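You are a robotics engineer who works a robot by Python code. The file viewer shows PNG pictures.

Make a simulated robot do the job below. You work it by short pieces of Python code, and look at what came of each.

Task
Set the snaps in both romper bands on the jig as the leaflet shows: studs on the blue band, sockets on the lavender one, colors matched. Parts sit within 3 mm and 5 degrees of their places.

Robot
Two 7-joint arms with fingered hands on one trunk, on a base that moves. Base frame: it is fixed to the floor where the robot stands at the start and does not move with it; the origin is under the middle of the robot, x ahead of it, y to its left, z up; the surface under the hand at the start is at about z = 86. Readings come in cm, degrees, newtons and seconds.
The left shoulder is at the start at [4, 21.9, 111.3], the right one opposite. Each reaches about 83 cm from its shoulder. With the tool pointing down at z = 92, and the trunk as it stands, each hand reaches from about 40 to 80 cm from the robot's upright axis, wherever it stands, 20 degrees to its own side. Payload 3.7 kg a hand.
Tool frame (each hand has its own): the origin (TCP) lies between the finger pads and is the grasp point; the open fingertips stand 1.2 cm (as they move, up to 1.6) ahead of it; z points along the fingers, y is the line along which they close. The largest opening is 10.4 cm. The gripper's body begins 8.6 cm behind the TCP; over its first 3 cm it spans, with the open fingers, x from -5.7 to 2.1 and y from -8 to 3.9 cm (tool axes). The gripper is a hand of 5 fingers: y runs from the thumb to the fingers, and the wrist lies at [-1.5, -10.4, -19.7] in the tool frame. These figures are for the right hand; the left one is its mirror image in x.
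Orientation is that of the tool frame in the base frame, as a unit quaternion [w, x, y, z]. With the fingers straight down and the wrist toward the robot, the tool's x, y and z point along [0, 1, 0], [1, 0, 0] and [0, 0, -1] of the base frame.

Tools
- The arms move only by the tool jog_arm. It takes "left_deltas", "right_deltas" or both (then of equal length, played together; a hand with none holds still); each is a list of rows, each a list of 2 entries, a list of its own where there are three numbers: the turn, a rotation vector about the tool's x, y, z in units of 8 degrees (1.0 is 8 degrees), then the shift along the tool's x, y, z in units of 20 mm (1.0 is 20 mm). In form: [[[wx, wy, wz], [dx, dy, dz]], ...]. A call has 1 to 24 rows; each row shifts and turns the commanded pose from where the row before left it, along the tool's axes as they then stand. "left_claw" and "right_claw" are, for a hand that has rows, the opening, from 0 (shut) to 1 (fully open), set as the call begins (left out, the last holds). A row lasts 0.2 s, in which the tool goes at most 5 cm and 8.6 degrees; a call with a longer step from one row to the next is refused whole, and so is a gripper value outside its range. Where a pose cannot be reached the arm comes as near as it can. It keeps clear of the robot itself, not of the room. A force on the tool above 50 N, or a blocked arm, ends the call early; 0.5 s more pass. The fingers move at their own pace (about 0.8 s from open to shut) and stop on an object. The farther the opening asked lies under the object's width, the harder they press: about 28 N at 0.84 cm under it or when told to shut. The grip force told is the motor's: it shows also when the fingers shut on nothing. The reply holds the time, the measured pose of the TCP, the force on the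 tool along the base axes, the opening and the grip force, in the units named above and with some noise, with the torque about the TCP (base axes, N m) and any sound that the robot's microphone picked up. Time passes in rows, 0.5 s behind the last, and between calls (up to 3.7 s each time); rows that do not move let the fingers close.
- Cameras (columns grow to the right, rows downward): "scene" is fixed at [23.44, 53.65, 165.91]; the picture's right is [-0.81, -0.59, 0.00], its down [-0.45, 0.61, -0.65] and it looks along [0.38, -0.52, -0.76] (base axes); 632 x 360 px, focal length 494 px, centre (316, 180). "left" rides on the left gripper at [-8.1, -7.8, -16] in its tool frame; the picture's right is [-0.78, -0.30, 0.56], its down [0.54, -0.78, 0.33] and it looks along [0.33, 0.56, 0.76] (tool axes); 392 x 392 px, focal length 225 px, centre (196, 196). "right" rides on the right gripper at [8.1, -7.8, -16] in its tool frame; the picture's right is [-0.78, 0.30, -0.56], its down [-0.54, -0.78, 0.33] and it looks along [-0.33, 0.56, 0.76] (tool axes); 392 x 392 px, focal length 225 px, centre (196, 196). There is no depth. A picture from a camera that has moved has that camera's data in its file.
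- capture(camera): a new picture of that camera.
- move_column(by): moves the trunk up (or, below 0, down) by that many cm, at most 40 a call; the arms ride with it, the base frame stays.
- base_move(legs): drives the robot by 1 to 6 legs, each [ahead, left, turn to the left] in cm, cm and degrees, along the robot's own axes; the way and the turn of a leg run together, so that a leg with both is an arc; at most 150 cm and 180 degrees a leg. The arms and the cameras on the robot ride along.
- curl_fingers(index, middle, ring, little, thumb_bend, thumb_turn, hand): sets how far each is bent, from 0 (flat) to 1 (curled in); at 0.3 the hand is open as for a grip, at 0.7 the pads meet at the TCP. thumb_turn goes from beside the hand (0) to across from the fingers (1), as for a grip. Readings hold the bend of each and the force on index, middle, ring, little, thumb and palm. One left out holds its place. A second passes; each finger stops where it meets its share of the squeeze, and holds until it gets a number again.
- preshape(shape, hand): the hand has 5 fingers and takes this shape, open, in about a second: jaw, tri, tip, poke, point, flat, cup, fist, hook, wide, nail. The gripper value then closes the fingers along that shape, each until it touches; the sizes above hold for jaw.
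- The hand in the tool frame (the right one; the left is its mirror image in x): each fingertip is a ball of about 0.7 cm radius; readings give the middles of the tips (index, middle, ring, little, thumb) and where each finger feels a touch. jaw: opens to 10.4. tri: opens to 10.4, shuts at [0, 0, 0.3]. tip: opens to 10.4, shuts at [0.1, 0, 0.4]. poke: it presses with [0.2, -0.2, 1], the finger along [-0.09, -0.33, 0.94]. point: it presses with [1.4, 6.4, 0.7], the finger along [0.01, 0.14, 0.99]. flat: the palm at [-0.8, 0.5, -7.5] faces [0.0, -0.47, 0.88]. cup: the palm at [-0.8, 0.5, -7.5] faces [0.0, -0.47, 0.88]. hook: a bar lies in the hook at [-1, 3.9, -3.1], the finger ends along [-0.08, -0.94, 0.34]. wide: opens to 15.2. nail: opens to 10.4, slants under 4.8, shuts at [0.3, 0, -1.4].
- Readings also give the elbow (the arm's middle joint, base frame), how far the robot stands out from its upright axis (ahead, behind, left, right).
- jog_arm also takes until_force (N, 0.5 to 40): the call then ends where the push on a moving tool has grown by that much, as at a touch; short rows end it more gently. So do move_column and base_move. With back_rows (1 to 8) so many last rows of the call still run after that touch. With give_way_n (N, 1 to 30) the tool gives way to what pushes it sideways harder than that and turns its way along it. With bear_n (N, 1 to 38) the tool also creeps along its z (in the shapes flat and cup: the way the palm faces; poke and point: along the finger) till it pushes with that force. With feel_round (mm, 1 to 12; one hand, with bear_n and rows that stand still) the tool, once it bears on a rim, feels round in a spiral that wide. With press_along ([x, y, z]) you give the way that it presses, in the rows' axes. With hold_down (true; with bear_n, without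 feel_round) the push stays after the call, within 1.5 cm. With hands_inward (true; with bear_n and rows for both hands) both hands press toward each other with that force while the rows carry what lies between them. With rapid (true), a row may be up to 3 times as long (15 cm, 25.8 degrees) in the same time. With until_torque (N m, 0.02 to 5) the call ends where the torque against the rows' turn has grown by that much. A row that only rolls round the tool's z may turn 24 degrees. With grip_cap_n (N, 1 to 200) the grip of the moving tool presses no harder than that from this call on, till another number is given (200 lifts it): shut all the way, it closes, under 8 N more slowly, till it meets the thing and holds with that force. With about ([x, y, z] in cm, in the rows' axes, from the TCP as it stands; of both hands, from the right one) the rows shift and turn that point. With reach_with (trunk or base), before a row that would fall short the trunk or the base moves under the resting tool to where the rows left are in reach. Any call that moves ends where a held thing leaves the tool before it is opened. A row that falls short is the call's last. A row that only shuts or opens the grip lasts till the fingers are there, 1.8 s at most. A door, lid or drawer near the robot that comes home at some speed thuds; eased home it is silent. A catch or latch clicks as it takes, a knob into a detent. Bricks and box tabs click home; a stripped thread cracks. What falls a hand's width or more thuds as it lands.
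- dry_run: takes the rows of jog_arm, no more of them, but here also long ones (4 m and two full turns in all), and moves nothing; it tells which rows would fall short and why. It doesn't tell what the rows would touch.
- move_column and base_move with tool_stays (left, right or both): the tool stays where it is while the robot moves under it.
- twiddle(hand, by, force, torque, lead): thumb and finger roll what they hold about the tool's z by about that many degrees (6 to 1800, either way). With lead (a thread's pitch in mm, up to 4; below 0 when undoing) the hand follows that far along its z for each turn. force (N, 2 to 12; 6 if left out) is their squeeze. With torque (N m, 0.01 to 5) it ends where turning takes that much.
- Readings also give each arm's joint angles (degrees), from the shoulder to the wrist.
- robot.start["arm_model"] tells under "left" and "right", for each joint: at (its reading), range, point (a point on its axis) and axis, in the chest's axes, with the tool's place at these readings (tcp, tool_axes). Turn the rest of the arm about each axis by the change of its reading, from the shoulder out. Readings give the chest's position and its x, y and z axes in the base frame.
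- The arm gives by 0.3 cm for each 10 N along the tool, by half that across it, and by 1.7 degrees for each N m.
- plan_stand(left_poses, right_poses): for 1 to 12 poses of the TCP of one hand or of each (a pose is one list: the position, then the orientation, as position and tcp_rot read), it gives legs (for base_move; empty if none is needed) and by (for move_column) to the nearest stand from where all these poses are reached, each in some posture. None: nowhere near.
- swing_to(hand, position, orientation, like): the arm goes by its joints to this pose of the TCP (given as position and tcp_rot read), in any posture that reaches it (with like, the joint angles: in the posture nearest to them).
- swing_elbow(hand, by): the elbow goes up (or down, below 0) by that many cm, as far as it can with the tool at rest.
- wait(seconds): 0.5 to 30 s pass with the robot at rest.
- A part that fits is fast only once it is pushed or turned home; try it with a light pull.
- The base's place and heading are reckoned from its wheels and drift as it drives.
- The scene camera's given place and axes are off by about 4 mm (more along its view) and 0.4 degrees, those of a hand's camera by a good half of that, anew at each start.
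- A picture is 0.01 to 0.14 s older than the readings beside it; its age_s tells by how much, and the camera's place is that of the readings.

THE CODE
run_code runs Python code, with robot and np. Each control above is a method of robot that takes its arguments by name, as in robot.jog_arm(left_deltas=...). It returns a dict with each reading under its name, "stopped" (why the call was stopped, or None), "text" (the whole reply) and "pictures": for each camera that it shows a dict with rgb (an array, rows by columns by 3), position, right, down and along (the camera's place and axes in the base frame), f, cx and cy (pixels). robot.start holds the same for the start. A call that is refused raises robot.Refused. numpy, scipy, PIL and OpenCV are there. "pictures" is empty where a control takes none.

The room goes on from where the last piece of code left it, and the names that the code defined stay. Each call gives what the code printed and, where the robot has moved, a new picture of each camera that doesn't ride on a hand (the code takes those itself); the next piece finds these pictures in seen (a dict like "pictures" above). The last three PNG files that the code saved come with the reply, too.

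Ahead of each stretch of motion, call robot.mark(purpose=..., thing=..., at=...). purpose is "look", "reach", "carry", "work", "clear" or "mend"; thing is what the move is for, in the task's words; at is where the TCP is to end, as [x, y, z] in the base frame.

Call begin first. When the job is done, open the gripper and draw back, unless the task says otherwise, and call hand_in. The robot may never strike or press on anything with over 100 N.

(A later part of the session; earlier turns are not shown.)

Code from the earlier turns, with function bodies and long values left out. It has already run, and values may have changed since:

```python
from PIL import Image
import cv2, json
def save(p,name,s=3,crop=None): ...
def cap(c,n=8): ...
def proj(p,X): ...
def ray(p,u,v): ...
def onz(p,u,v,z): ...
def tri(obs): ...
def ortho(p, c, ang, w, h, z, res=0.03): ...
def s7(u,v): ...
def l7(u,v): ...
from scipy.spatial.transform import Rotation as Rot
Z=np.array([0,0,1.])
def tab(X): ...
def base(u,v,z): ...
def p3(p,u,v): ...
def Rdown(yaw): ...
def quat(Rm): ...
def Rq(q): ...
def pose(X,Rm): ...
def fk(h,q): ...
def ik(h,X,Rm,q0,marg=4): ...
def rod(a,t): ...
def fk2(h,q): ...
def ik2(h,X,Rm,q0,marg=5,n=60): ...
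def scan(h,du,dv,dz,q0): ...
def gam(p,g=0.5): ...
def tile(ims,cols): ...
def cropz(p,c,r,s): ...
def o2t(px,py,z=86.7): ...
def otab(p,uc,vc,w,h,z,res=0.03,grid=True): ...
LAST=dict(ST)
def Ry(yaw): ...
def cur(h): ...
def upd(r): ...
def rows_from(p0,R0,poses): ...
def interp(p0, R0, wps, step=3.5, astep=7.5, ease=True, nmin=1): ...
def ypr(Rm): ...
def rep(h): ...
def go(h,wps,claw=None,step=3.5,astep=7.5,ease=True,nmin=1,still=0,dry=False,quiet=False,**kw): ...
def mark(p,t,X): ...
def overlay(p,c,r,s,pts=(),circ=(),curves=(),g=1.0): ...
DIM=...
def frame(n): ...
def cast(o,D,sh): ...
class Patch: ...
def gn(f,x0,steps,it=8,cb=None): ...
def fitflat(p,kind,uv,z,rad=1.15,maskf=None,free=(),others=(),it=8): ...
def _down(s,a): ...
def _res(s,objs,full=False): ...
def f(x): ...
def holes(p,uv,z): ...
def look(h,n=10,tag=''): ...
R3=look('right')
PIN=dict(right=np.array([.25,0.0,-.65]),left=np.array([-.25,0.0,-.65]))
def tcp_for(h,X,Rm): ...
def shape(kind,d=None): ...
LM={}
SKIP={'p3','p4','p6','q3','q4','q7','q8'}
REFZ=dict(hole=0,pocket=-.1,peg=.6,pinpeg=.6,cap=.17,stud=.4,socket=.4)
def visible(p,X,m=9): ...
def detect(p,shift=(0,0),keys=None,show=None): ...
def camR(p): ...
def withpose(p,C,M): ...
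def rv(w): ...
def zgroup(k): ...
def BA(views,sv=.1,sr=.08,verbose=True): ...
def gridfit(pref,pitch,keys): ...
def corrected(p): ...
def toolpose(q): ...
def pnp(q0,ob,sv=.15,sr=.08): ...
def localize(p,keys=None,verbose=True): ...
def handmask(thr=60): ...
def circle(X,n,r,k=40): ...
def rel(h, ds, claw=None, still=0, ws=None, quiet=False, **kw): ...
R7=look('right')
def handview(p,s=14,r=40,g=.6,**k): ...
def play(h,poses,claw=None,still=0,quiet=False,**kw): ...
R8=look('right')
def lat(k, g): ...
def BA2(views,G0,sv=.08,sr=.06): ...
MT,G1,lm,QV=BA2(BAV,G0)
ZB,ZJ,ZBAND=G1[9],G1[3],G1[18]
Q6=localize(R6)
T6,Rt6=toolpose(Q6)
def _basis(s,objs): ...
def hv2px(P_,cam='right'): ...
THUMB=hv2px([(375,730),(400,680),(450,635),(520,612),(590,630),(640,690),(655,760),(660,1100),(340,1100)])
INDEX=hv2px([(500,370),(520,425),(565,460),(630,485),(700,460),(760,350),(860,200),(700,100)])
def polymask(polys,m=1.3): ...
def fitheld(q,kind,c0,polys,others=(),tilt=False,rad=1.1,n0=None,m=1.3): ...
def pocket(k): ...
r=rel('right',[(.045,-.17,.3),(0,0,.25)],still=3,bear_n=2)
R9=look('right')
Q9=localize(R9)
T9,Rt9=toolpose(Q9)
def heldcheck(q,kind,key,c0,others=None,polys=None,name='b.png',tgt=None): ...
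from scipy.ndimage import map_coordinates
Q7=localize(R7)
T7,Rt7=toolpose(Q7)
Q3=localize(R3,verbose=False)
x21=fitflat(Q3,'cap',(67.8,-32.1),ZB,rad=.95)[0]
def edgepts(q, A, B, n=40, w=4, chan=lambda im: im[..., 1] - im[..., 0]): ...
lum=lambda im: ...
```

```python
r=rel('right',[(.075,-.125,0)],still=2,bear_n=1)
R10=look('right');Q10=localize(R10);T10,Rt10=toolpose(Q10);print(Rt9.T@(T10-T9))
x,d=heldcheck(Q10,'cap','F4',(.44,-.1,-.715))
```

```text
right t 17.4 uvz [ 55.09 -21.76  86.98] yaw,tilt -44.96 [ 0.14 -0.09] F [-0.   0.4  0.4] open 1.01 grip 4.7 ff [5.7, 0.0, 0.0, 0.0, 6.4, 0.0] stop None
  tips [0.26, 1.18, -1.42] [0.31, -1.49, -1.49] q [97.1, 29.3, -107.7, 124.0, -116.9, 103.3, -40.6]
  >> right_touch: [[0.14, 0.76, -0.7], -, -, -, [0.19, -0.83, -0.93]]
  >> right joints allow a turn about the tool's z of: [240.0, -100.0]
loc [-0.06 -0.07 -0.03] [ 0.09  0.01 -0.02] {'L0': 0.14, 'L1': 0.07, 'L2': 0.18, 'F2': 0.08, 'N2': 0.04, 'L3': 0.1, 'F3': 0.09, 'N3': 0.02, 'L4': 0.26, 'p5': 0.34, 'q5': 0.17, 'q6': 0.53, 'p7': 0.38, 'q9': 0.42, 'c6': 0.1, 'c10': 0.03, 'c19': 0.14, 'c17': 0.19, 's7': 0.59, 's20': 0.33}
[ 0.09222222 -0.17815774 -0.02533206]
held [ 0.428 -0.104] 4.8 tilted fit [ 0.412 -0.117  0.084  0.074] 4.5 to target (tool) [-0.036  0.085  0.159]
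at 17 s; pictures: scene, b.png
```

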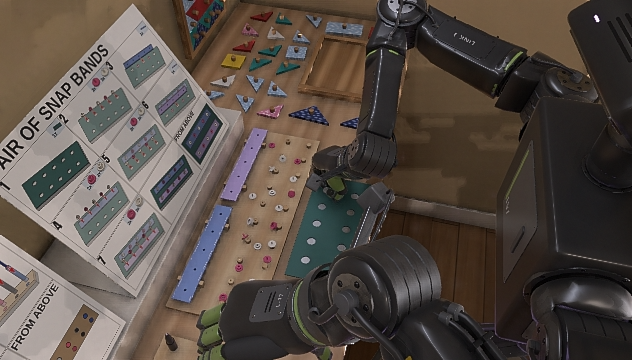

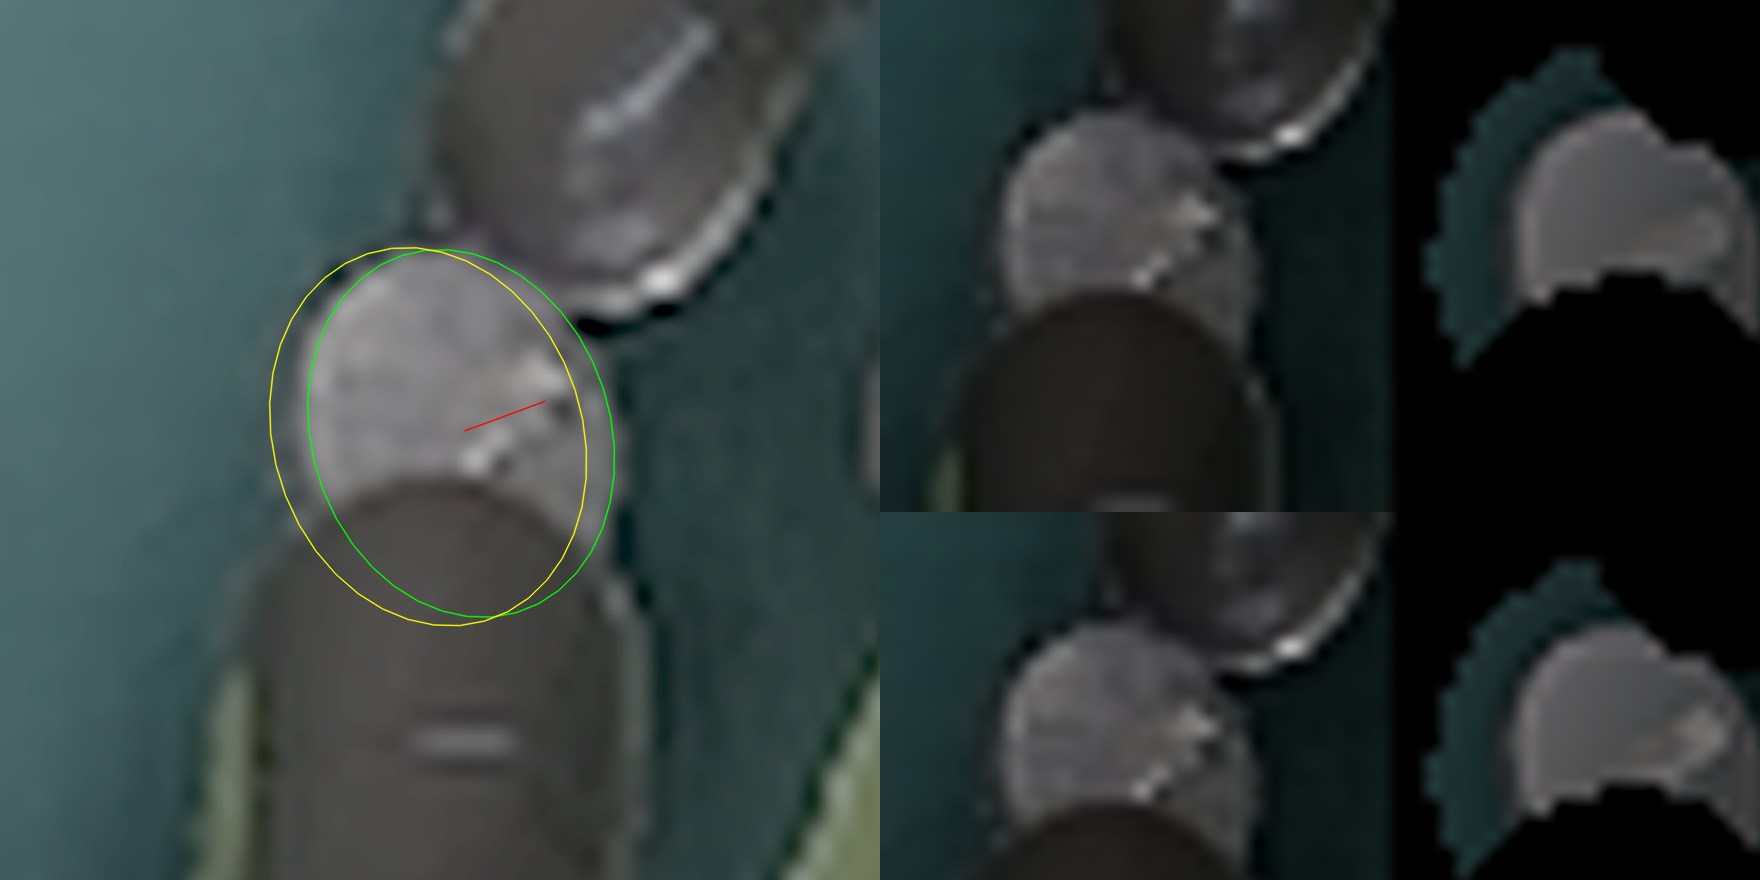

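```python
r=rel('right',[(0,.045,0)],quiet=True)
mark('clear','white cap',cur('right')[0]+Z*3)
r=rel('right',[],still=2,claw=.2)
R11=look('right');Q11=localize(R11);T11,Rt11=toolpose(Q11);print(Rt9.T@(T11-T10))
def seated(q,key,name='b.png',polys=None):
    X=base(*LM[key][1]);pt=Patch(q,X,1.15,polymask(polys) if polys else None)
    def ob(x):
        n=base(x[3],x[4],1.);return [(X+base(*x[:3]),n/np.linalg.norm(n),shape('cap')),pocket(key)]
    x,e=gn(lambda x:np.r_[pt.res(ob(np.r_[x[:2],-.2,0,0]))],[0,0],[.025]*2,8,lambda x:pt.reweight(ob(np.r_[x[:2],-.2,0,0])))
    print(key,'seated fit uv offset',x.round(3),round(e,1))
    C=X-Z*.2
    o=overlay(q,proj(q,C),22,20,curves=[(circle(X,Z,.795),(255,255,0)),(np.array([C+Z*.18,C+Z*.76]),(255,0,0))],g=.6)
    o2=overlay(q,proj(q,C),22,20,g=.6)
    Image.fromarray(tile([o,o2],2)).save(name)
seated(Q11,'F4',polys=[THUMB+[-2,6],INDEX+[3,-6]])
```

```text
right t 19.3 uvz [ 55.12 -21.81  87.01] yaw,tilt -45.37 [ 0.02 -0.11] F [0.3 0.5 0.5] open 2.02 grip 0.0 ff [0.0, 0.1, 0.0, 0.0, 0.2, 0.0] stop None
  tips [0.29, 1.55, -1.41] [0.29, -2.0, -1.47] q [98.4, 29.0, -108.7, 123.8, -115.8, 102.6, -40.0]
  >> right joints allow a turn about the tool's z of: [240.0, -100.0]
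loc [0.04 0.05 0.07] [0.08 0.02 0.06] {'L0': 0.08, 'L1': 0.05, 'L2': 0.08, 'F2': 0.06, 'N2': 0.04, 'L3': 0.11, 'F3': 0.02, 'N3': 0.13, 'L4': 0.08, 'p5': 0.45, 'q5': 0.23, 'q6': 0.18, 'p7': 0.41, 'q9': 0.05, 'c6': 0.11, 'c10': 0.1, 'c19': 0.06, 'c17': 0.17, 's7': 0.48, 's20': 0.37}
[-0.00800223  0.05653202 -0.01974004]
F4 seated fit uv offset [-0.052 -0.008] 4.5
at 19 s; pictures: scene, b.png
```

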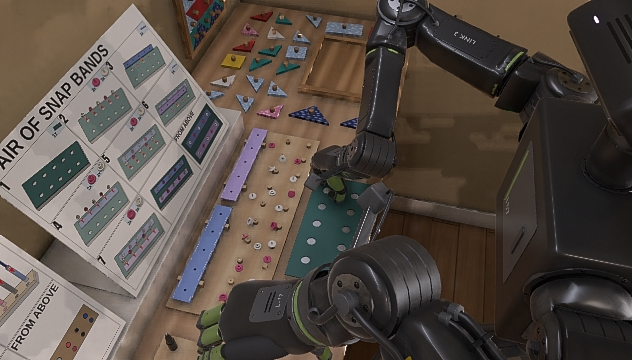

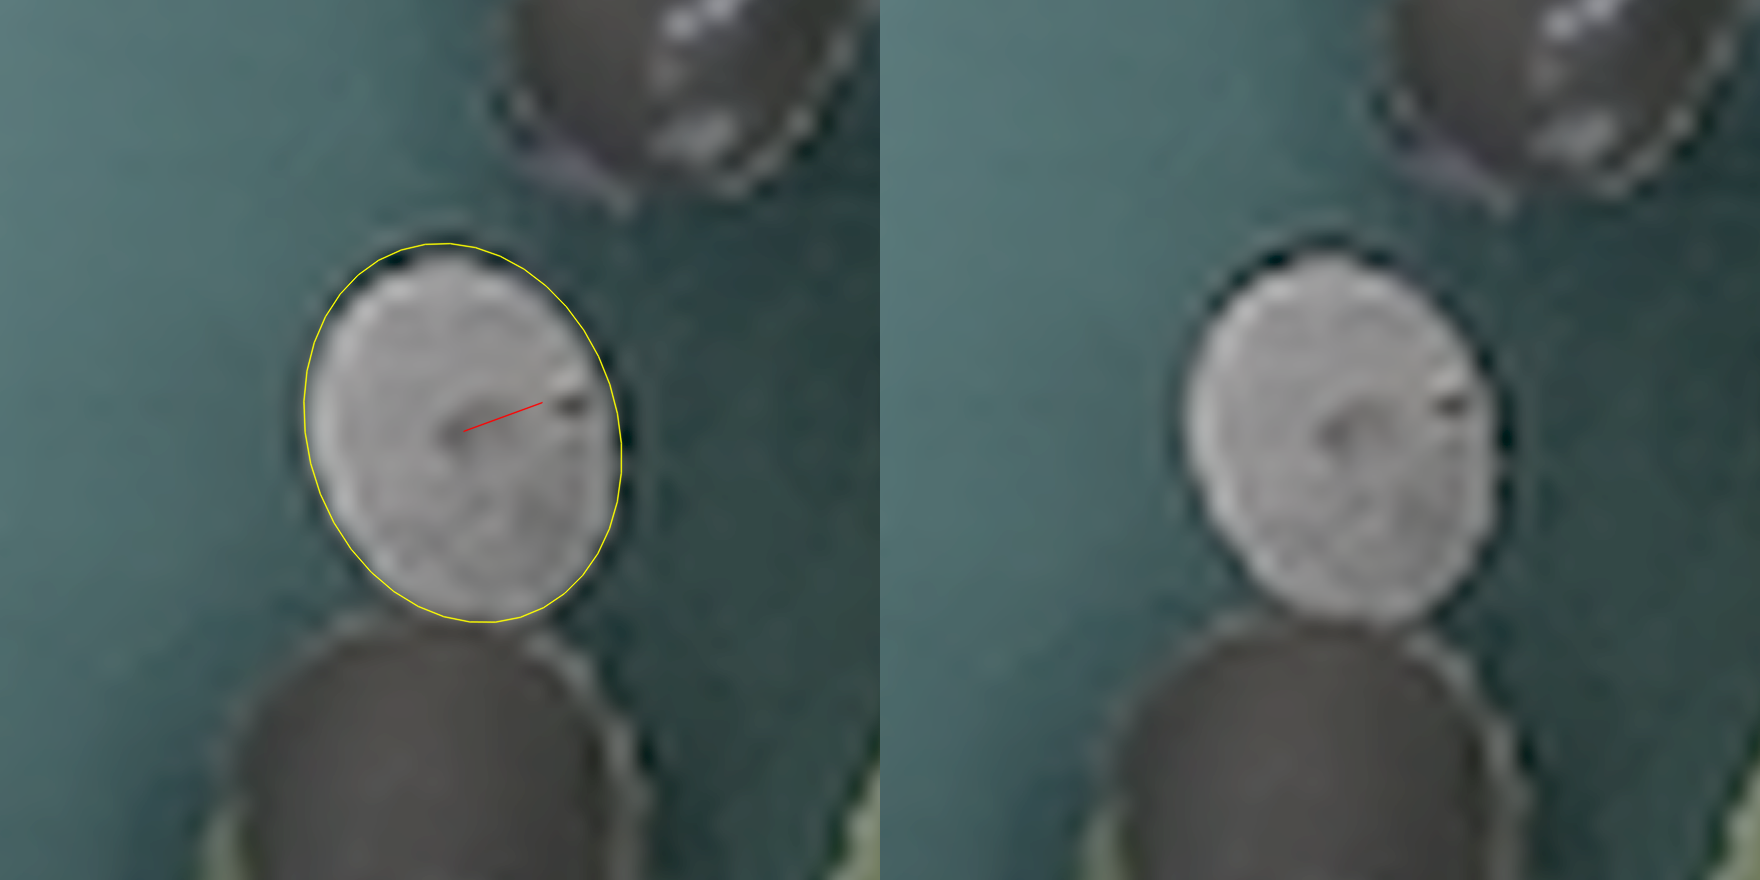

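```python
EST={'right':(T11,Rt11)}
PIN['right']=np.array([.40,-.12,-.66])
def playE(h,poses,claw=None,still=0,quiet=False,dry=False,**kw):
    p0,R0=EST[h];rows=rows_from(p0,R0,poses)+[[[0,0,0],[0,0,0]]]*still;a={h+'_deltas':rows}
    if dry: return robot.dry_run(**a)['text']
    if claw is not None:a[h+'_claw']=float(claw)
    r=upd(robot.jog_arm(**a,**kw));EST[h]=poses[-1] if poses else EST[h]
    if not quiet: rep(h)
    return r
def smooth(h,wps,step=3.,astep=7.5,lift=(),**k):
    p,Rm=EST[h];pre=[]
    for d in lift: p=p+Z*d;pre.append((p,Rm))
    return pre+interp(p,Rm,wps,step,astep,**k)
def slerp(A,B,f): return A@Rot.from_rotvec(Rot.from_matrix(A.T@B).as_rotvec()*f).as_matrix()
def arc(h,tg,Rg,ztop,lift=(.8,.8),step=3.2):
    # up, across on a rounded path, and down onto tg
    p,Rm=EST[h];p1=p+Z*sum(lift);zt=max(ztop,p1[2],tg[2]+.5)
    ws=[]
    for f,zf in ((.04,.55),(.14,.9),(.3,1),(.7,1),(.86,.9),(.96,.55)):
        X=p1+(tg-p1)*f;z0=p1[2] if f<.5 else tg[2];X[2]=z0+(zt-z0)*zf;ws.append((X,slerp(Rm,Rg,f)))
    return smooth(h,ws+[(tg,Rg)],step=step,lift=lift)
def see(h,n=10,keys=None,verbose=True):
    p=look(h,n);q=localize(p,keys,verbose=False);T,Rt=toolpose(q)
    if verbose:
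        ks=list(q.get('ob',{}));e=[np.linalg.norm(proj(q,base(*LM[k][1])+Z*REFZ[LM[k][0]])-q['ob'][k][0]) for k in ks]
        print('see',tab(T).round(3),*ypr(Rt),'vs expected',tab(T-EST.get(h,(T,))[0]).round(2),'n',len(ks),'med',np.round(np.median(e),2) if ks else None,'bad',[k for k,a in zip(ks,e) if a>.8])
    EST[h]=(T,Rt);return q
def approach(h,key,yaw,thing,hov=1.3,ztop=90.,claw=None):
    X=base(*LM[key][1]);tg=tcp_for(h,X+Z*hov,Ry(yaw));poses=arc(h,tg,Ry(yaw),ztop)
    t=playE(h,poses,dry=True);print(len(poses),t.split('\n')[0])
    if not t.startswith('every row'): print(t);return None
    mark('reach',thing,tcp_for(h,X,Ry(yaw)));playE(h,poses,claw=claw)
    SKIP.add(key);q=see(h);T,Rt=EST[h];kind=LM[key][0];D=DIM[kind]
    print('part in tool',(Rt.T@(X-T)).round(2))
    Image.fromarray(tile([cropz(q,(196,196),196,2.5),overlay(q,(197 if h=='right' else 195,232),35,14,curves=[(circle(X+Z*(D['h'] if kind=='socket' else D['t']),Z,D['r']),(0,255,0))],g=.6)],2)).save('a.png')
    return q
q=approach('right','c10',-80,'pink cap')
```

```text
10 every row is in reach
right t 21.7 uvz [ 69.77 -31.9   87.28] yaw,tilt -80.01 [-0.24 -0.09] F [-0.2  0.1 -0.2] open 2.12 grip 0.2 ff [0.0, 0.0, 0.1, 0.0, 0.1, 0.0] stop None
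  tips [0.23, 1.85, -1.43] [0.14, -1.95, -1.4] q [98.3, 26.8, -111.3, 80.3, -106.8, 99.0, -47.7]
  >> right joints allow a turn about the tool's z of: [70.0, -110.0]
see [ 69.755 -31.818  87.262] -79.99 [-0.13  0.14] vs expected [ 0.02  0.09 -0.1 ] n 5 med 0.03 bad []
part in tool [ 0.36 -0.03  0.54]
at 22 s; pictures: scene, a.png
```

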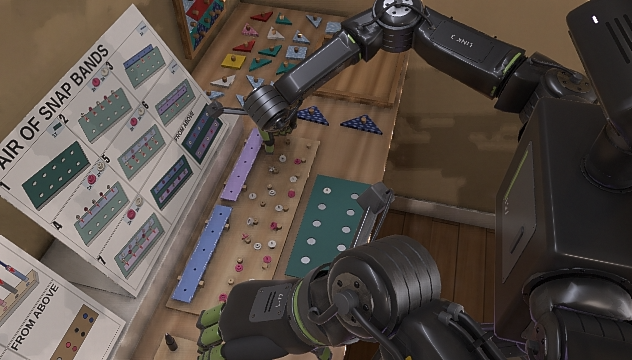

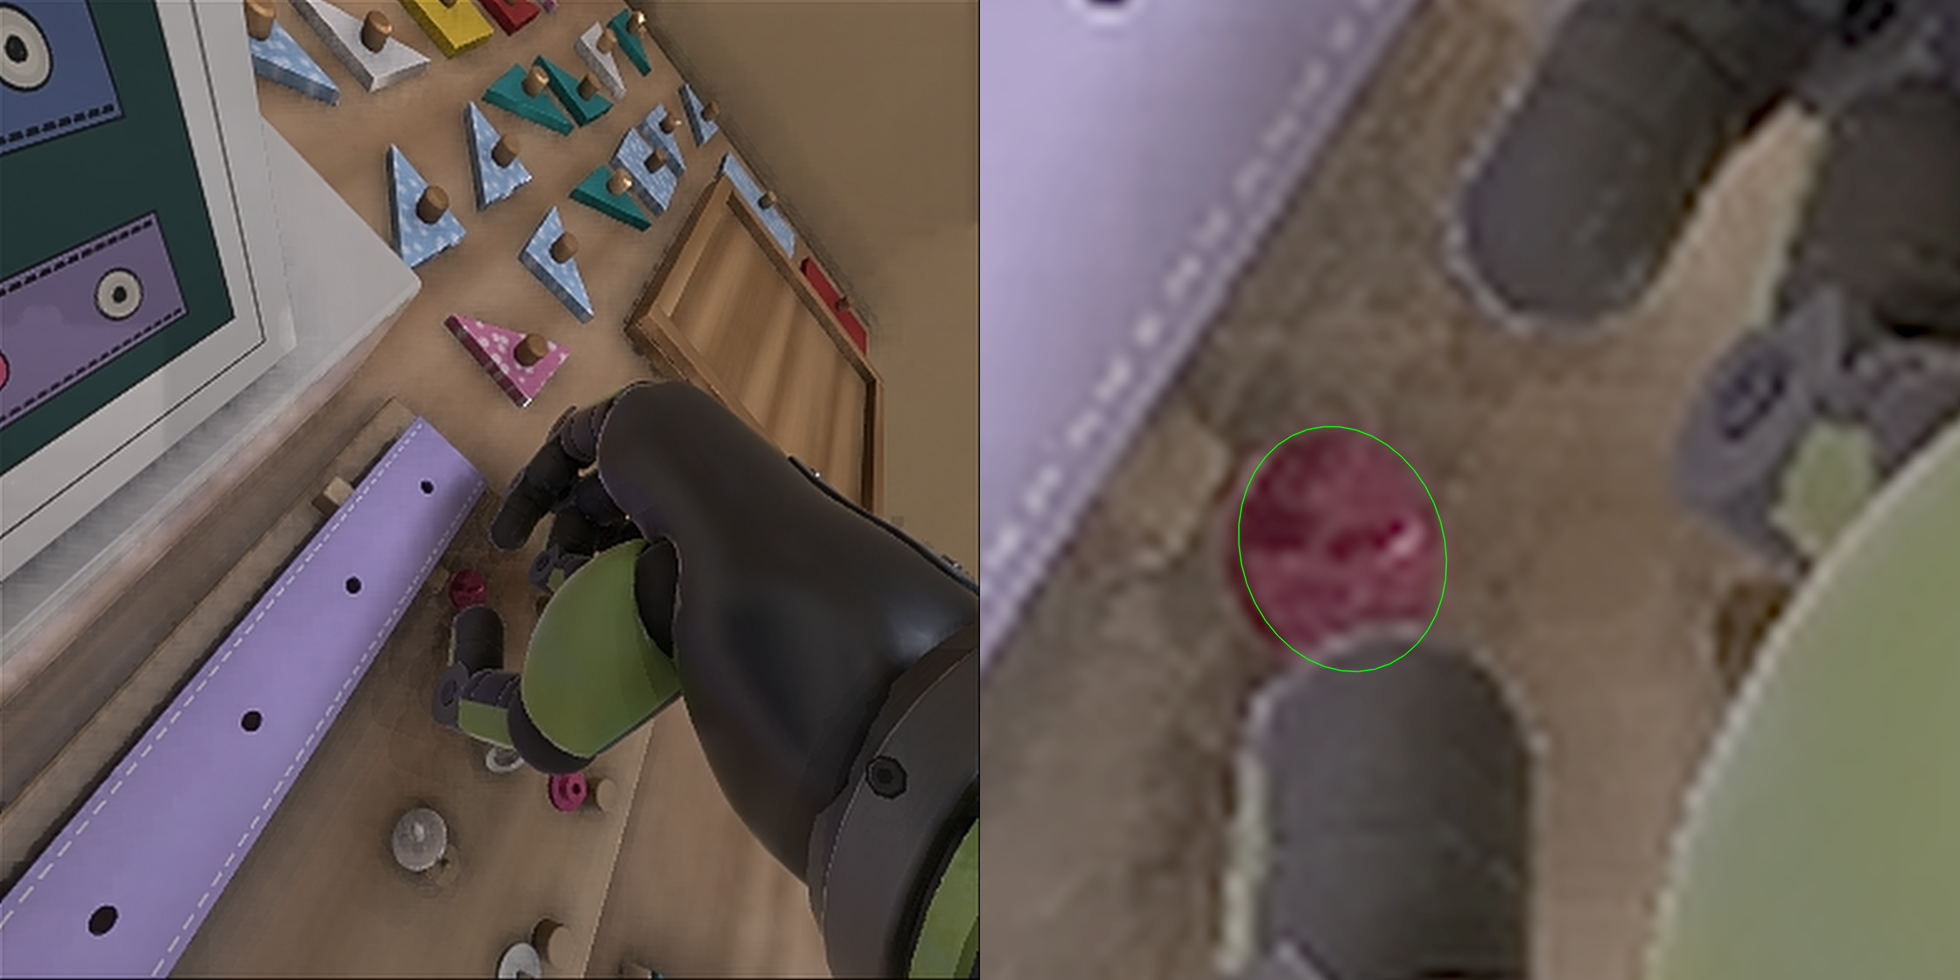

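```python
def grasp(h,X,gap=.2,cap_n=5,bear=3,off=(0,0),nst=3):
    T,Rt=EST[h];d=Rt.T@(X-T)-PIN[h]+np.r_[off,0];dz=d[2]-gap
    rel(h,[(d[0],d[1],dz*.45),(0,0,dz*.4),(0,0,dz*.15)],quiet=True)  if False else None
    r=rel(h,[(d[0],d[1],(dz-.2)*.6),(0,0,(dz-.2)*.4)],still=nst,bear_n=bear)
    if LAST[h+'_finger forces'][0]+LAST[h+'_finger forces'][4]<1.2: print('no touch yet');return False
    r=rel(h,[],still=5,claw=0,grip_cap_n=cap_n,bear_n=bear)
    EST[h]=(T+Rt@d,Rt);return True
ok=grasp('right',base(*LM['c10'][1]))
qg=see('right');Tg=EST['right'][0];print('board in tool',Tg[2]-ZB)
x,e,v=fitheld(qg,'cap',(.4,-.12,Tg[2]-ZB),[THUMB+[0,.5],INDEX],tilt=True);print(x,e)
Image.fromarray(handview(qg)).save('a.png')
```

```text
right t 23.2 uvz [ 69.84 -32.    86.12] yaw,tilt -80.01 [0.01 0.11] F [ 0.7 -0.4  2.7] open 2.13 grip 0.0 ff [1.0, 0.0, 0.0, 0.1, 0.9, 0.1] stop None
  tips [0.23, 1.85, -1.43] [0.14, -1.95, -1.4] q [97.0, 26.7, -111.8, 80.1, -107.8, 97.8, -47.1]
  >> right_touch: [[0.65, 1.38, -0.66], -, -, -, [0.21, -1.81, -0.72]]
  >> right joints allow a turn about the tool's z of: [70.0, -110.0]
right t 25.2 uvz [ 69.81 -31.98  86.16] yaw,tilt -80.01 [0.01 0.11] F [-0.6  0.1  3.6] open 0.92 grip 5.5 ff [7.2, 0.0, 0.0, 0.0, 5.6, 0.1] stop None
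  tips [0.39, 1.12, -1.38] [0.32, -1.4, -1.51] q [97.0, 26.7, -111.8, 80.0, -107.8, 97.9, -47.1]
  >> right_touch: [[0.27, 0.71, -0.82], -, -, -, [0.12, -0.89, -0.81]]
  >> right joints allow a turn about the tool's z of: [70.0, -110.0]
see [ 69.734 -31.889  86.043] -79.92 [0.07 0.02] vs expected [ 0.    0.02 -0.02] n 5 med 0.06 bad []
board in tool -0.6803961788836688
[ 0.42452069 -0.10096573 -0.04816057 -0.01519287] 5.5827007627898135
at 25 s; pictures: scene, a.png
```

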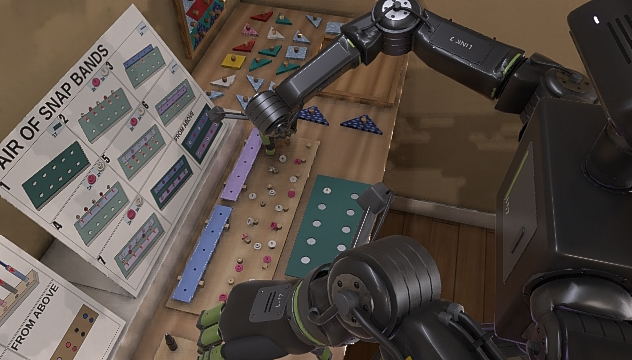

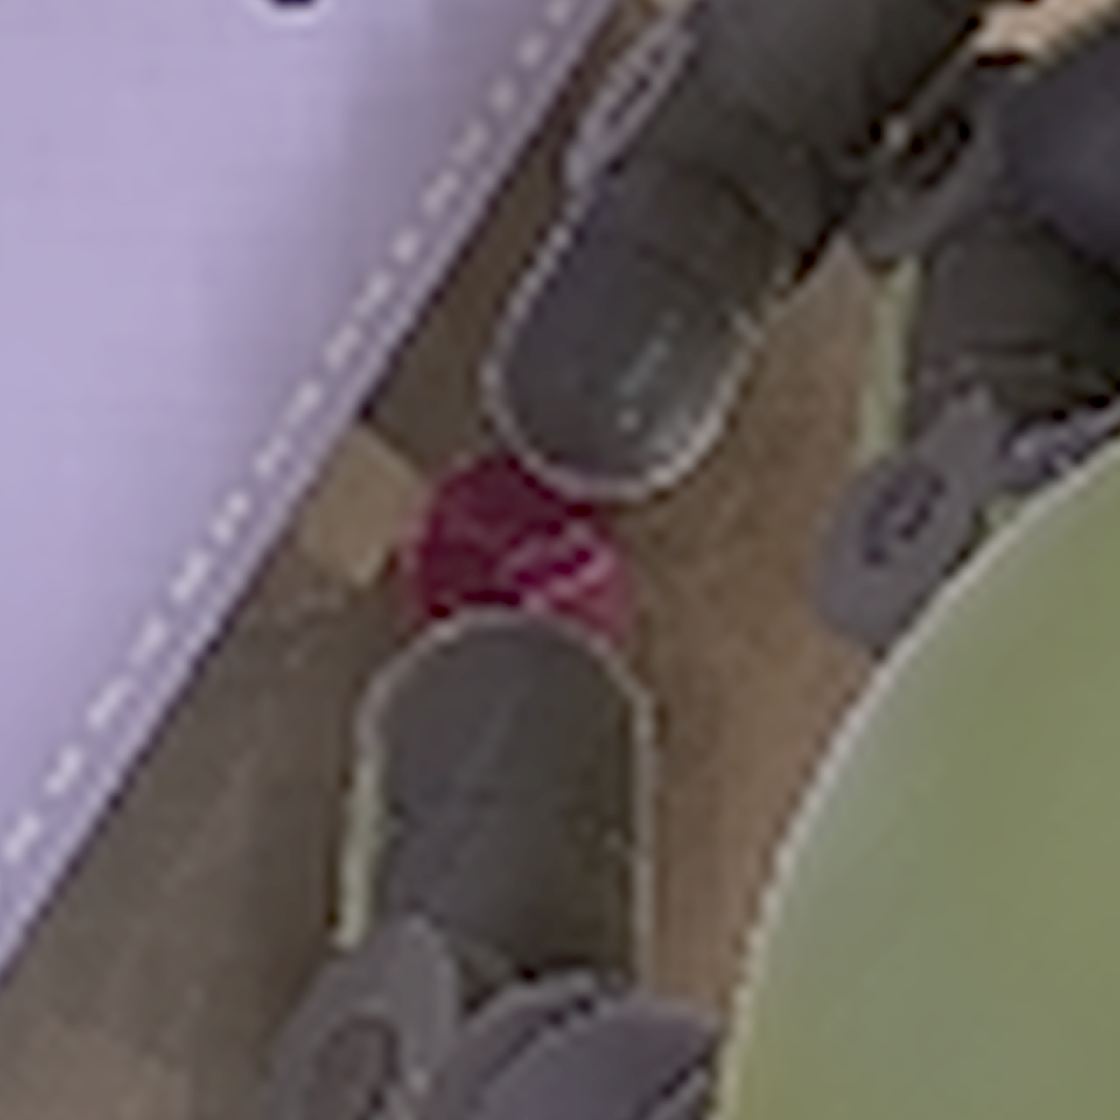

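```python
HELD={}
def carry(h,X,yaw,thing,c,hov=.6,ztop=89.6,lift=(.8,.8)):
    tg=X+Z*hov-Ry(yaw)@np.array(c);poses=arc(h,tg,Ry(yaw),ztop,lift=lift)
    t=playE(h,poses,dry=True)
    if not t.startswith('every row'): print(t);return None
    mark('carry',thing,tg-Z*hov);playE(h,poses);return see(h)
q=carry('right',base(*LM['F3'][1]),-45,'pink cap',(.42,-.1,-.65))
x,d=heldcheck(q,'cap','F3',(.42,-.1,-.65))
```

```text
right t 27.7 uvz [ 55.01 -17.82  87.4 ] yaw,tilt -44.8 [-0.14  0.09] F [0.3 0.1 0.6] open 0.81 grip 4.8 ff [4.5, 0.1, 0.0, 0.0, 4.4, 0.0] stop None
  tips [0.41, 1.01, -1.33] [0.32, -1.4, -1.51] q [103.0, 20.1, -111.7, 119.9, -109.7, 98.8, -35.9]
  >> right_touch: [[0.26, 0.62, -0.66], -, -, -, [0.18, -0.83, -0.8]]
  >> right joints allow a turn about the tool's z of: [240.0, -100.0]
see [ 54.994 -17.746  87.353] -44.9 [-0.17  0.22] vs expected [-0.06 -0.09 -0.08] n 19 med 0.11 bad []
held [ 0.528 -0.151] 4.8 tilted fit [ 0.498 -0.145  0.128  0.151] 4.7 to target (tool) [-0.005  0.03   0.516]
at 28 s; pictures: scene, b.png
```

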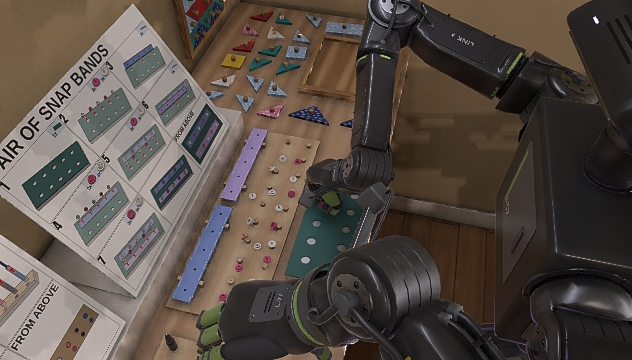

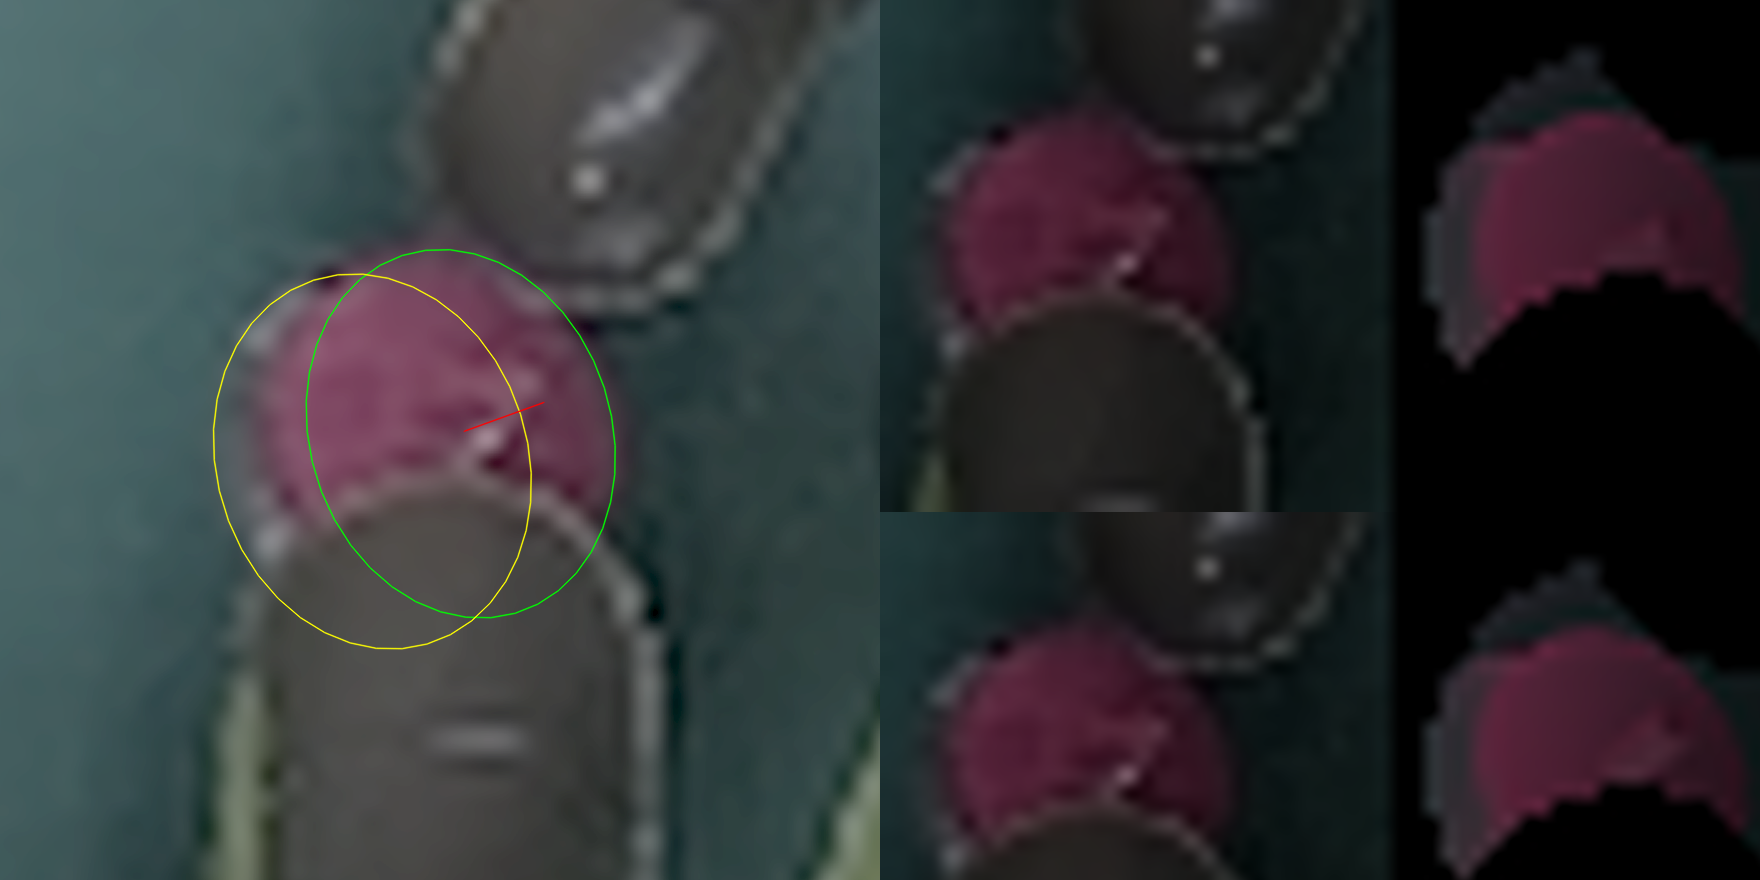

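```python
YM=np.array([[.299,.587,.114],[-.1687,-.3313,.5],[.5,-.4187,-.0813]]);YMi=np.linalg.inv(YM)
CH=dict(right=1.0,left=1.0,scene=1.0)
def _res(s,objs,full=False):
    B=s.basis(objs);B2=cv2.GaussianBlur(B,(7,7),CH[s.p.get('cam','right')],borderType=cv2.BORDER_REPLICATE).reshape(B.shape)
    Yc=s.im@YM.T;mu=Yc[s.mask].mean(0);Y=(Yc[s.mask]-mu)*s.wt[:,None];lam=.02;o=[];fu=[];pen=0
    for Bk,sl,w in((B,slice(0,1),1.7),(B2,slice(1,3),2.)):
        Bm=Bk[s.mask]*s.wt[:,None];C=np.linalg.solve(Bm.T@Bm+lam*np.eye(Bm.shape[1]),Bm.T@Y[:,sl])
        o.append(w*(Bm@C-Y[:,sl]).ravel());fu.append(Bk@C+mu[sl]);pen+=w*w*lam*(C**2).sum()
    if full: return np.concatenate(fu,-1)@YMi.T
    return np.r_[o[0],o[1],np.sqrt(pen)]
Patch.res=_res
for c in (.5,.8,1.0,1.2,1.5):
    CH['right']=c;print(c,[(fitflat(qq,'cap',LM['c10'][1][:2],ZB,rad=1.0)[0]-LM['c10'][1][:2]).round(3) for qq in (QV[4],Q3,Q6)],[fitflat(qq,'cap',LM['c10'][1][:2],ZB,rad=1.0)[1].round(2) for qq in (QV[4],Q3,Q6)])
```

```text
0.5 [array([-0.012,  0.009]), array([-0.023, -0.   ]), array([ 0.   , -0.002])] [np.float64(6.07), np.float64(5.74), np.float64(4.36)]
0.8 [array([-0.013,  0.011]), array([-0.023,  0.   ]), array([ 0.001, -0.002])] [np.float64(5.59), np.float64(5.45), np.float64(3.98)]
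1.0 [array([-0.011,  0.013]), array([-0.023, -0.   ]), array([ 0.001, -0.002])] [np.float64(5.41), np.float64(5.34), np.float64(3.84)]
1.2 [array([-0.012,  0.013]), array([-0.021, -0.   ]), array([ 0.001, -0.002])] [np.float64(5.34), np.float64(5.32), np.float64(3.78)]
1.5 [array([-0.011,  0.012]), array([-0.021, -0.   ]), array([ 0.001, -0.002])] [np.float64(5.37), np.float64(5.28), np.float64(3.78)]
at 28 s; pictures: none, as the robot has not moved
```

```python
CH['right']=1.2
x,d=heldcheck(q,'cap','F3',(.5,-.13,-.6))
r=rel('right',[(d[0],d[1],.22)],still=3,bear_n=1.2)
q=see('right');T,Rt=EST['right'];print('jig top in tool',T[2]-ZJ)
x,d=heldcheck(q,'cap','F3',(.5,-.13,-.6))
```

```text
held [ 0.537 -0.13 ] 4.4 tilted fit [ 0.516 -0.145  0.197 -0.028] 4.1 to target (tool) [-0.014  0.01   0.466]
right t 28.6 uvz [ 55.06 -17.84  87.03] yaw,tilt -44.96 [-0.25  0.07] F [-0.1  0.9  0.4] open 0.82 grip 5.0 ff [5.0, 0.1, 0.0, 0.1, 4.5, 0.1] stop None
  tips [0.41, 1.03, -1.42] [0.32, -1.4, -1.51] q [102.6, 20.0, -112.1, 119.5, -110.1, 98.7, -35.8]
  >> right_touch: [[0.17, 0.61, -0.72], -, -, -, [0.24, -0.91, -0.71]]
  >> right joints allow a turn about the tool's z of: [240.0, -100.0]
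see [ 55.033 -17.833  86.968] -44.91 [-0.16  0.15] vs expected [ 0.04 -0.09 -0.39] n 18 med 0.1 bad []
jig top in tool -0.5196594316711298
held [ 0.502 -0.134] 4.5 tilted fit [ 0.474 -0.119  0.201  0.083] 4.4 to target (tool) [ 0.054 -0.077  0.081]
at 29 s; pictures: scene, b.png
```

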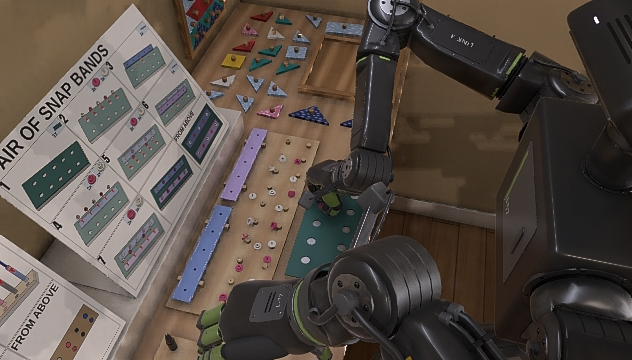

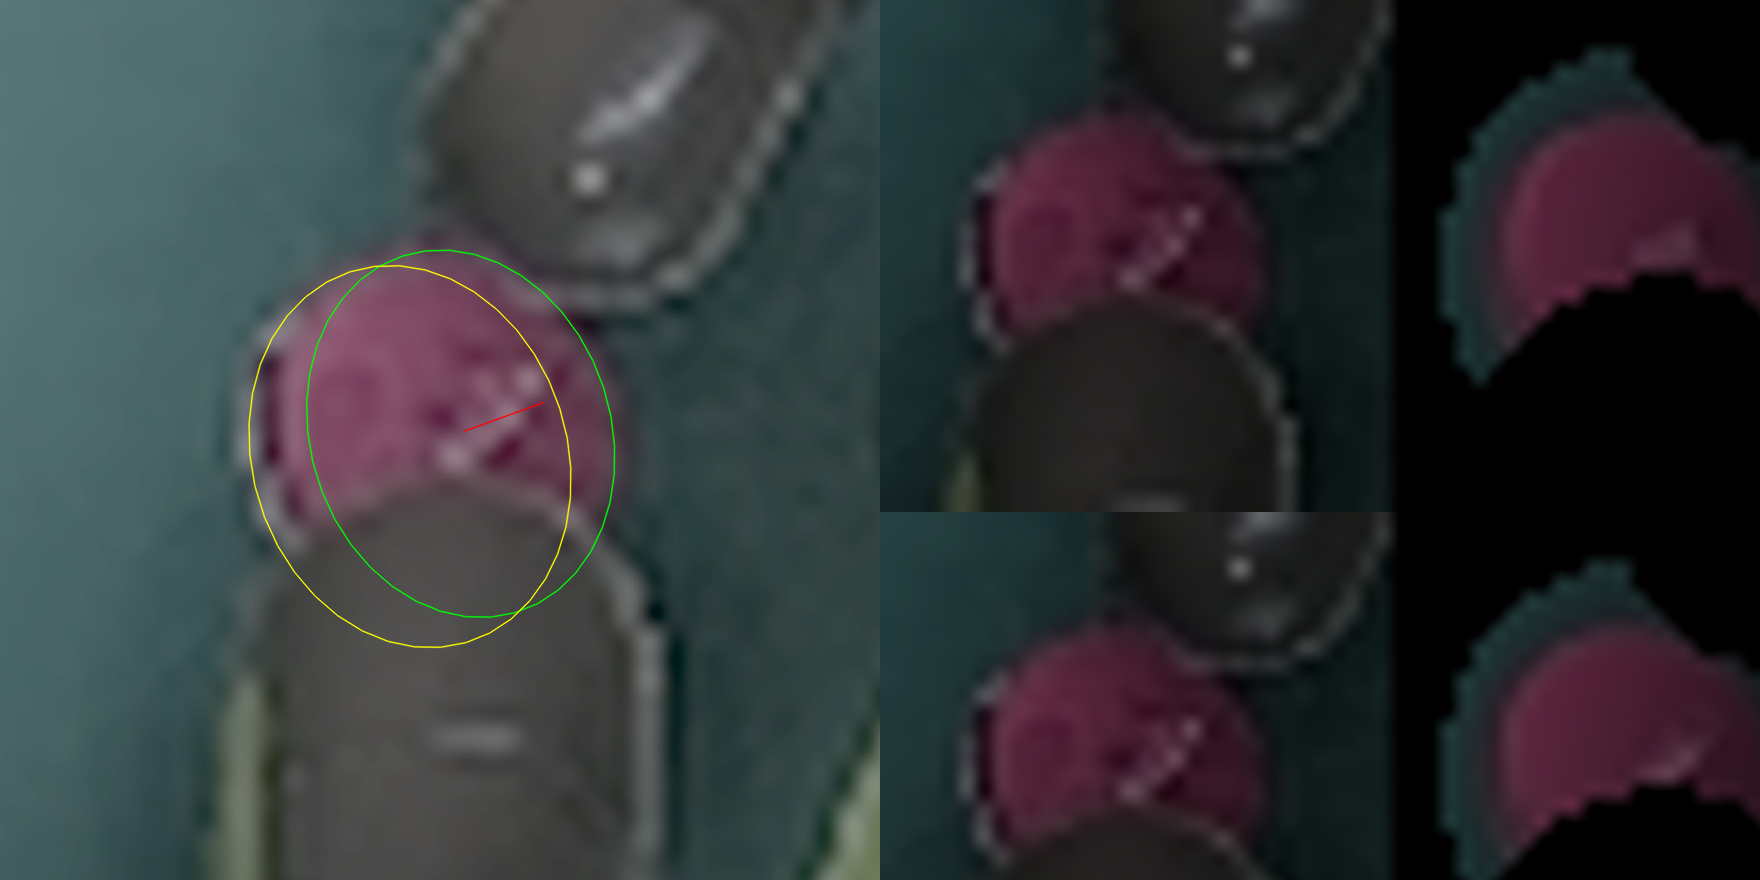

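```python
r=rel('right',[(.06,-.08,0)],still=2,bear_n=1.5)
q=see('right');T,Rt=EST['right'];print('jig top in tool',T[2]-ZJ)
x,d=heldcheck(q,'cap','F3',(.5,-.13,-.6))
```

```text
right t 29.4 uvz [ 55.06 -17.79  87.02] yaw,tilt -44.96 [-0.25  0.07] F [ 0.6 -0.4  1.9] open 0.84 grip 4.7 ff [6.4, 0.1, 0.1, 0.0, 5.7, 0.0] stop None
  tips [0.41, 1.03, -1.42] [0.32, -1.4, -1.51] q [102.5, 19.8, -112.0, 119.4, -110.1, 98.8, -35.7]
  >> right_touch: [[0.33, 0.75, -0.67], -, -, -, [0.12, -0.86, -0.7]]
  >> right joints allow a turn about the tool's z of: [240.0, -100.0]
see [ 55.04  -17.791  86.958] -44.96 [-0.14  0.15] vs expected [ 0.01  0.04 -0.01] n 18 med 0.08 bad []
jig top in tool -0.5302173427656243
held [ 0.511 -0.155] 4.1 tilted fit [ 0.492 -0.139  0.106  0.073] 4.0 to target (tool) [ 0.011 -0.032  0.071]
at 29 s; pictures: scene, b.png
```

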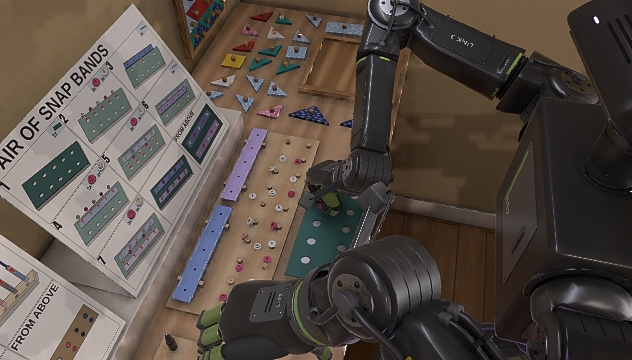

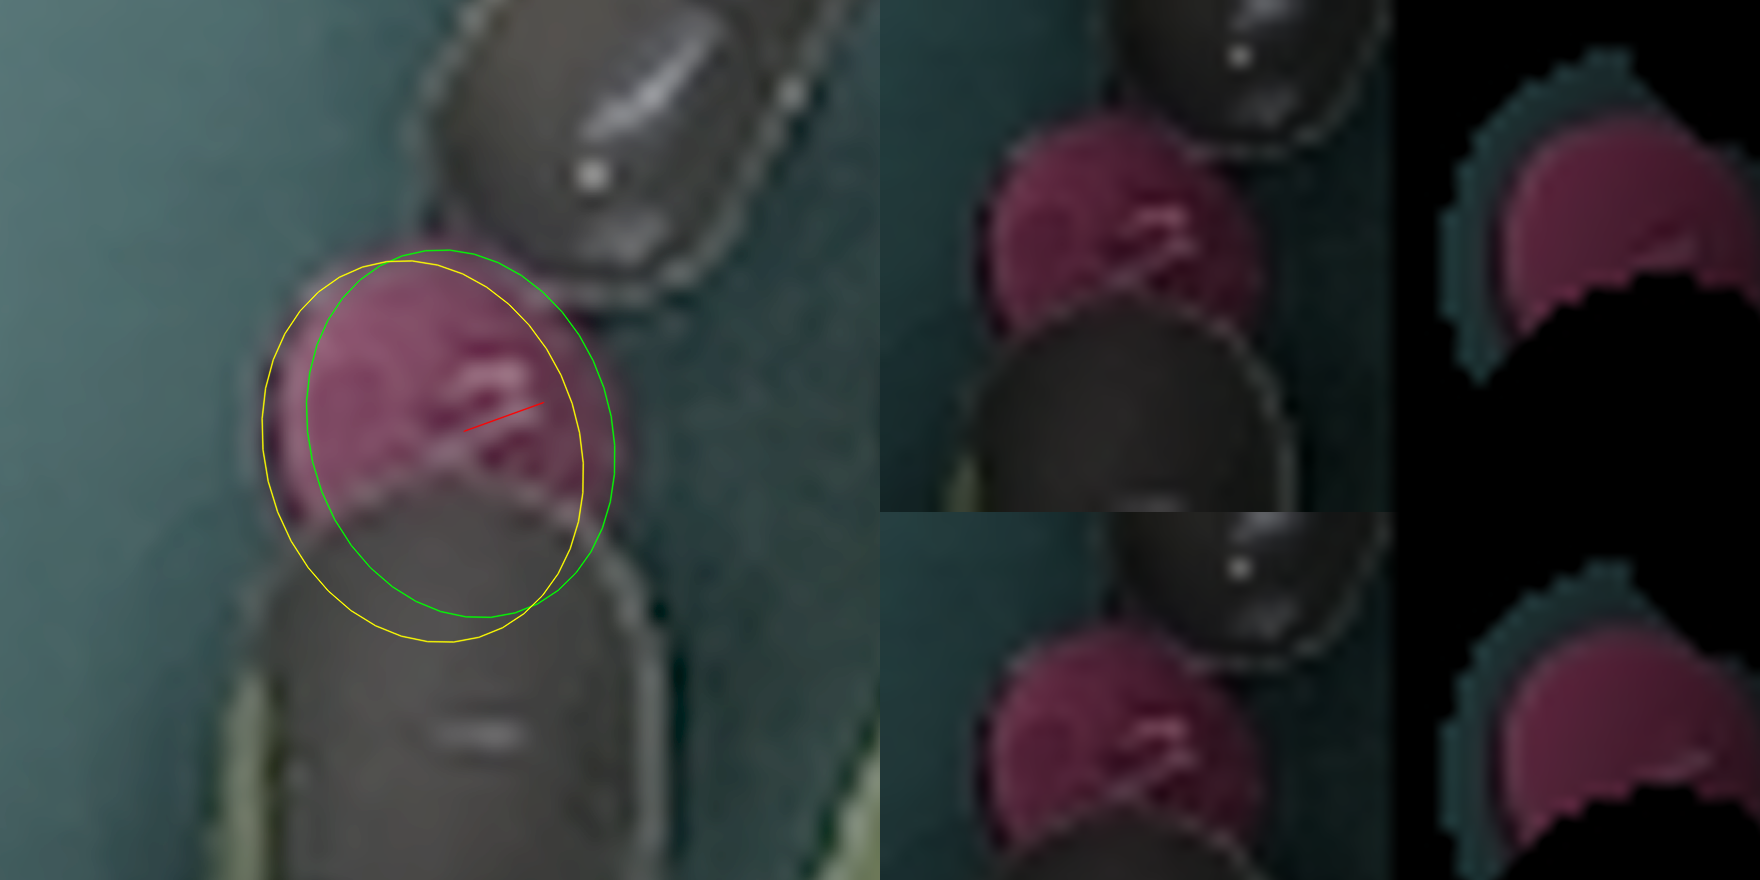

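```python
def seated(q,key,name='b.png',polys=None):
    X=base(*LM[key][1]);pt=Patch(q,X,1.15,polymask(polys) if polys else None)
    def ob(x):
        n=base(x[3],x[4],1.);return [(X+base(*x[:3]),n/np.linalg.norm(n),shape('cap')),pocket(key)]
    g=lambda x:np.r_[x[:2],-.19,0,0]
    x,e=gn(lambda x:pt.res(ob(g(x))),[0,0],[.025]*2,8,lambda x:pt.reweight(ob(g(x))))
    print(key,'seated fit uv offset',x.round(3),round(e,1))
    C=X-Z*.19
    o=overlay(q,proj(q,C),22,20,curves=[(circle(X,Z,.795),(255,255,0)),(np.array([C+Z*.18,C+Z*.76]),(255,0,0))],g=.6)
    o2=overlay(q,proj(q,C),22,20,g=.6)
    Image.fromarray(tile([o,o2],2)).save(name)
def release(h,key,thing,claw=.2):
    mark('clear',thing,EST[h][0]+Z*2);rel(h,[],still=2,claw=claw);q=see(h)
    seated(q,key,polys=[THUMB+[-2,6],INDEX+[3,-6]]);return q
SKIP.add('F4');SKIP.add('F3')
q=release('right','F3','pink cap')
```

```text
right t 30.9 uvz [ 55.08 -17.82  86.95] yaw,tilt -44.96 [-0.36  0.04] F [ 0.1 -0.6 -0.3] open 2.29 grip 0.1 ff [0.0, 0.1, 0.1, 0.1, 0.1, 0.0] stop None
  tips [0.34, 1.55, -1.49] [0.31, -1.59, -1.63] q [102.4, 19.8, -112.1, 119.4, -110.2, 98.7, -35.7]
  >> right joints allow a turn about the tool's z of: [240.0, -100.0]
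see [ 55.035 -17.791  86.845] -44.94 [-0.17  0.15] vs expected [-0.    0.   -0.11] n 18 med 0.1 bad []
F3 seated fit uv offset [-0.028  0.01 ] 4.7
at 31 s; pictures: scene, b.png
```

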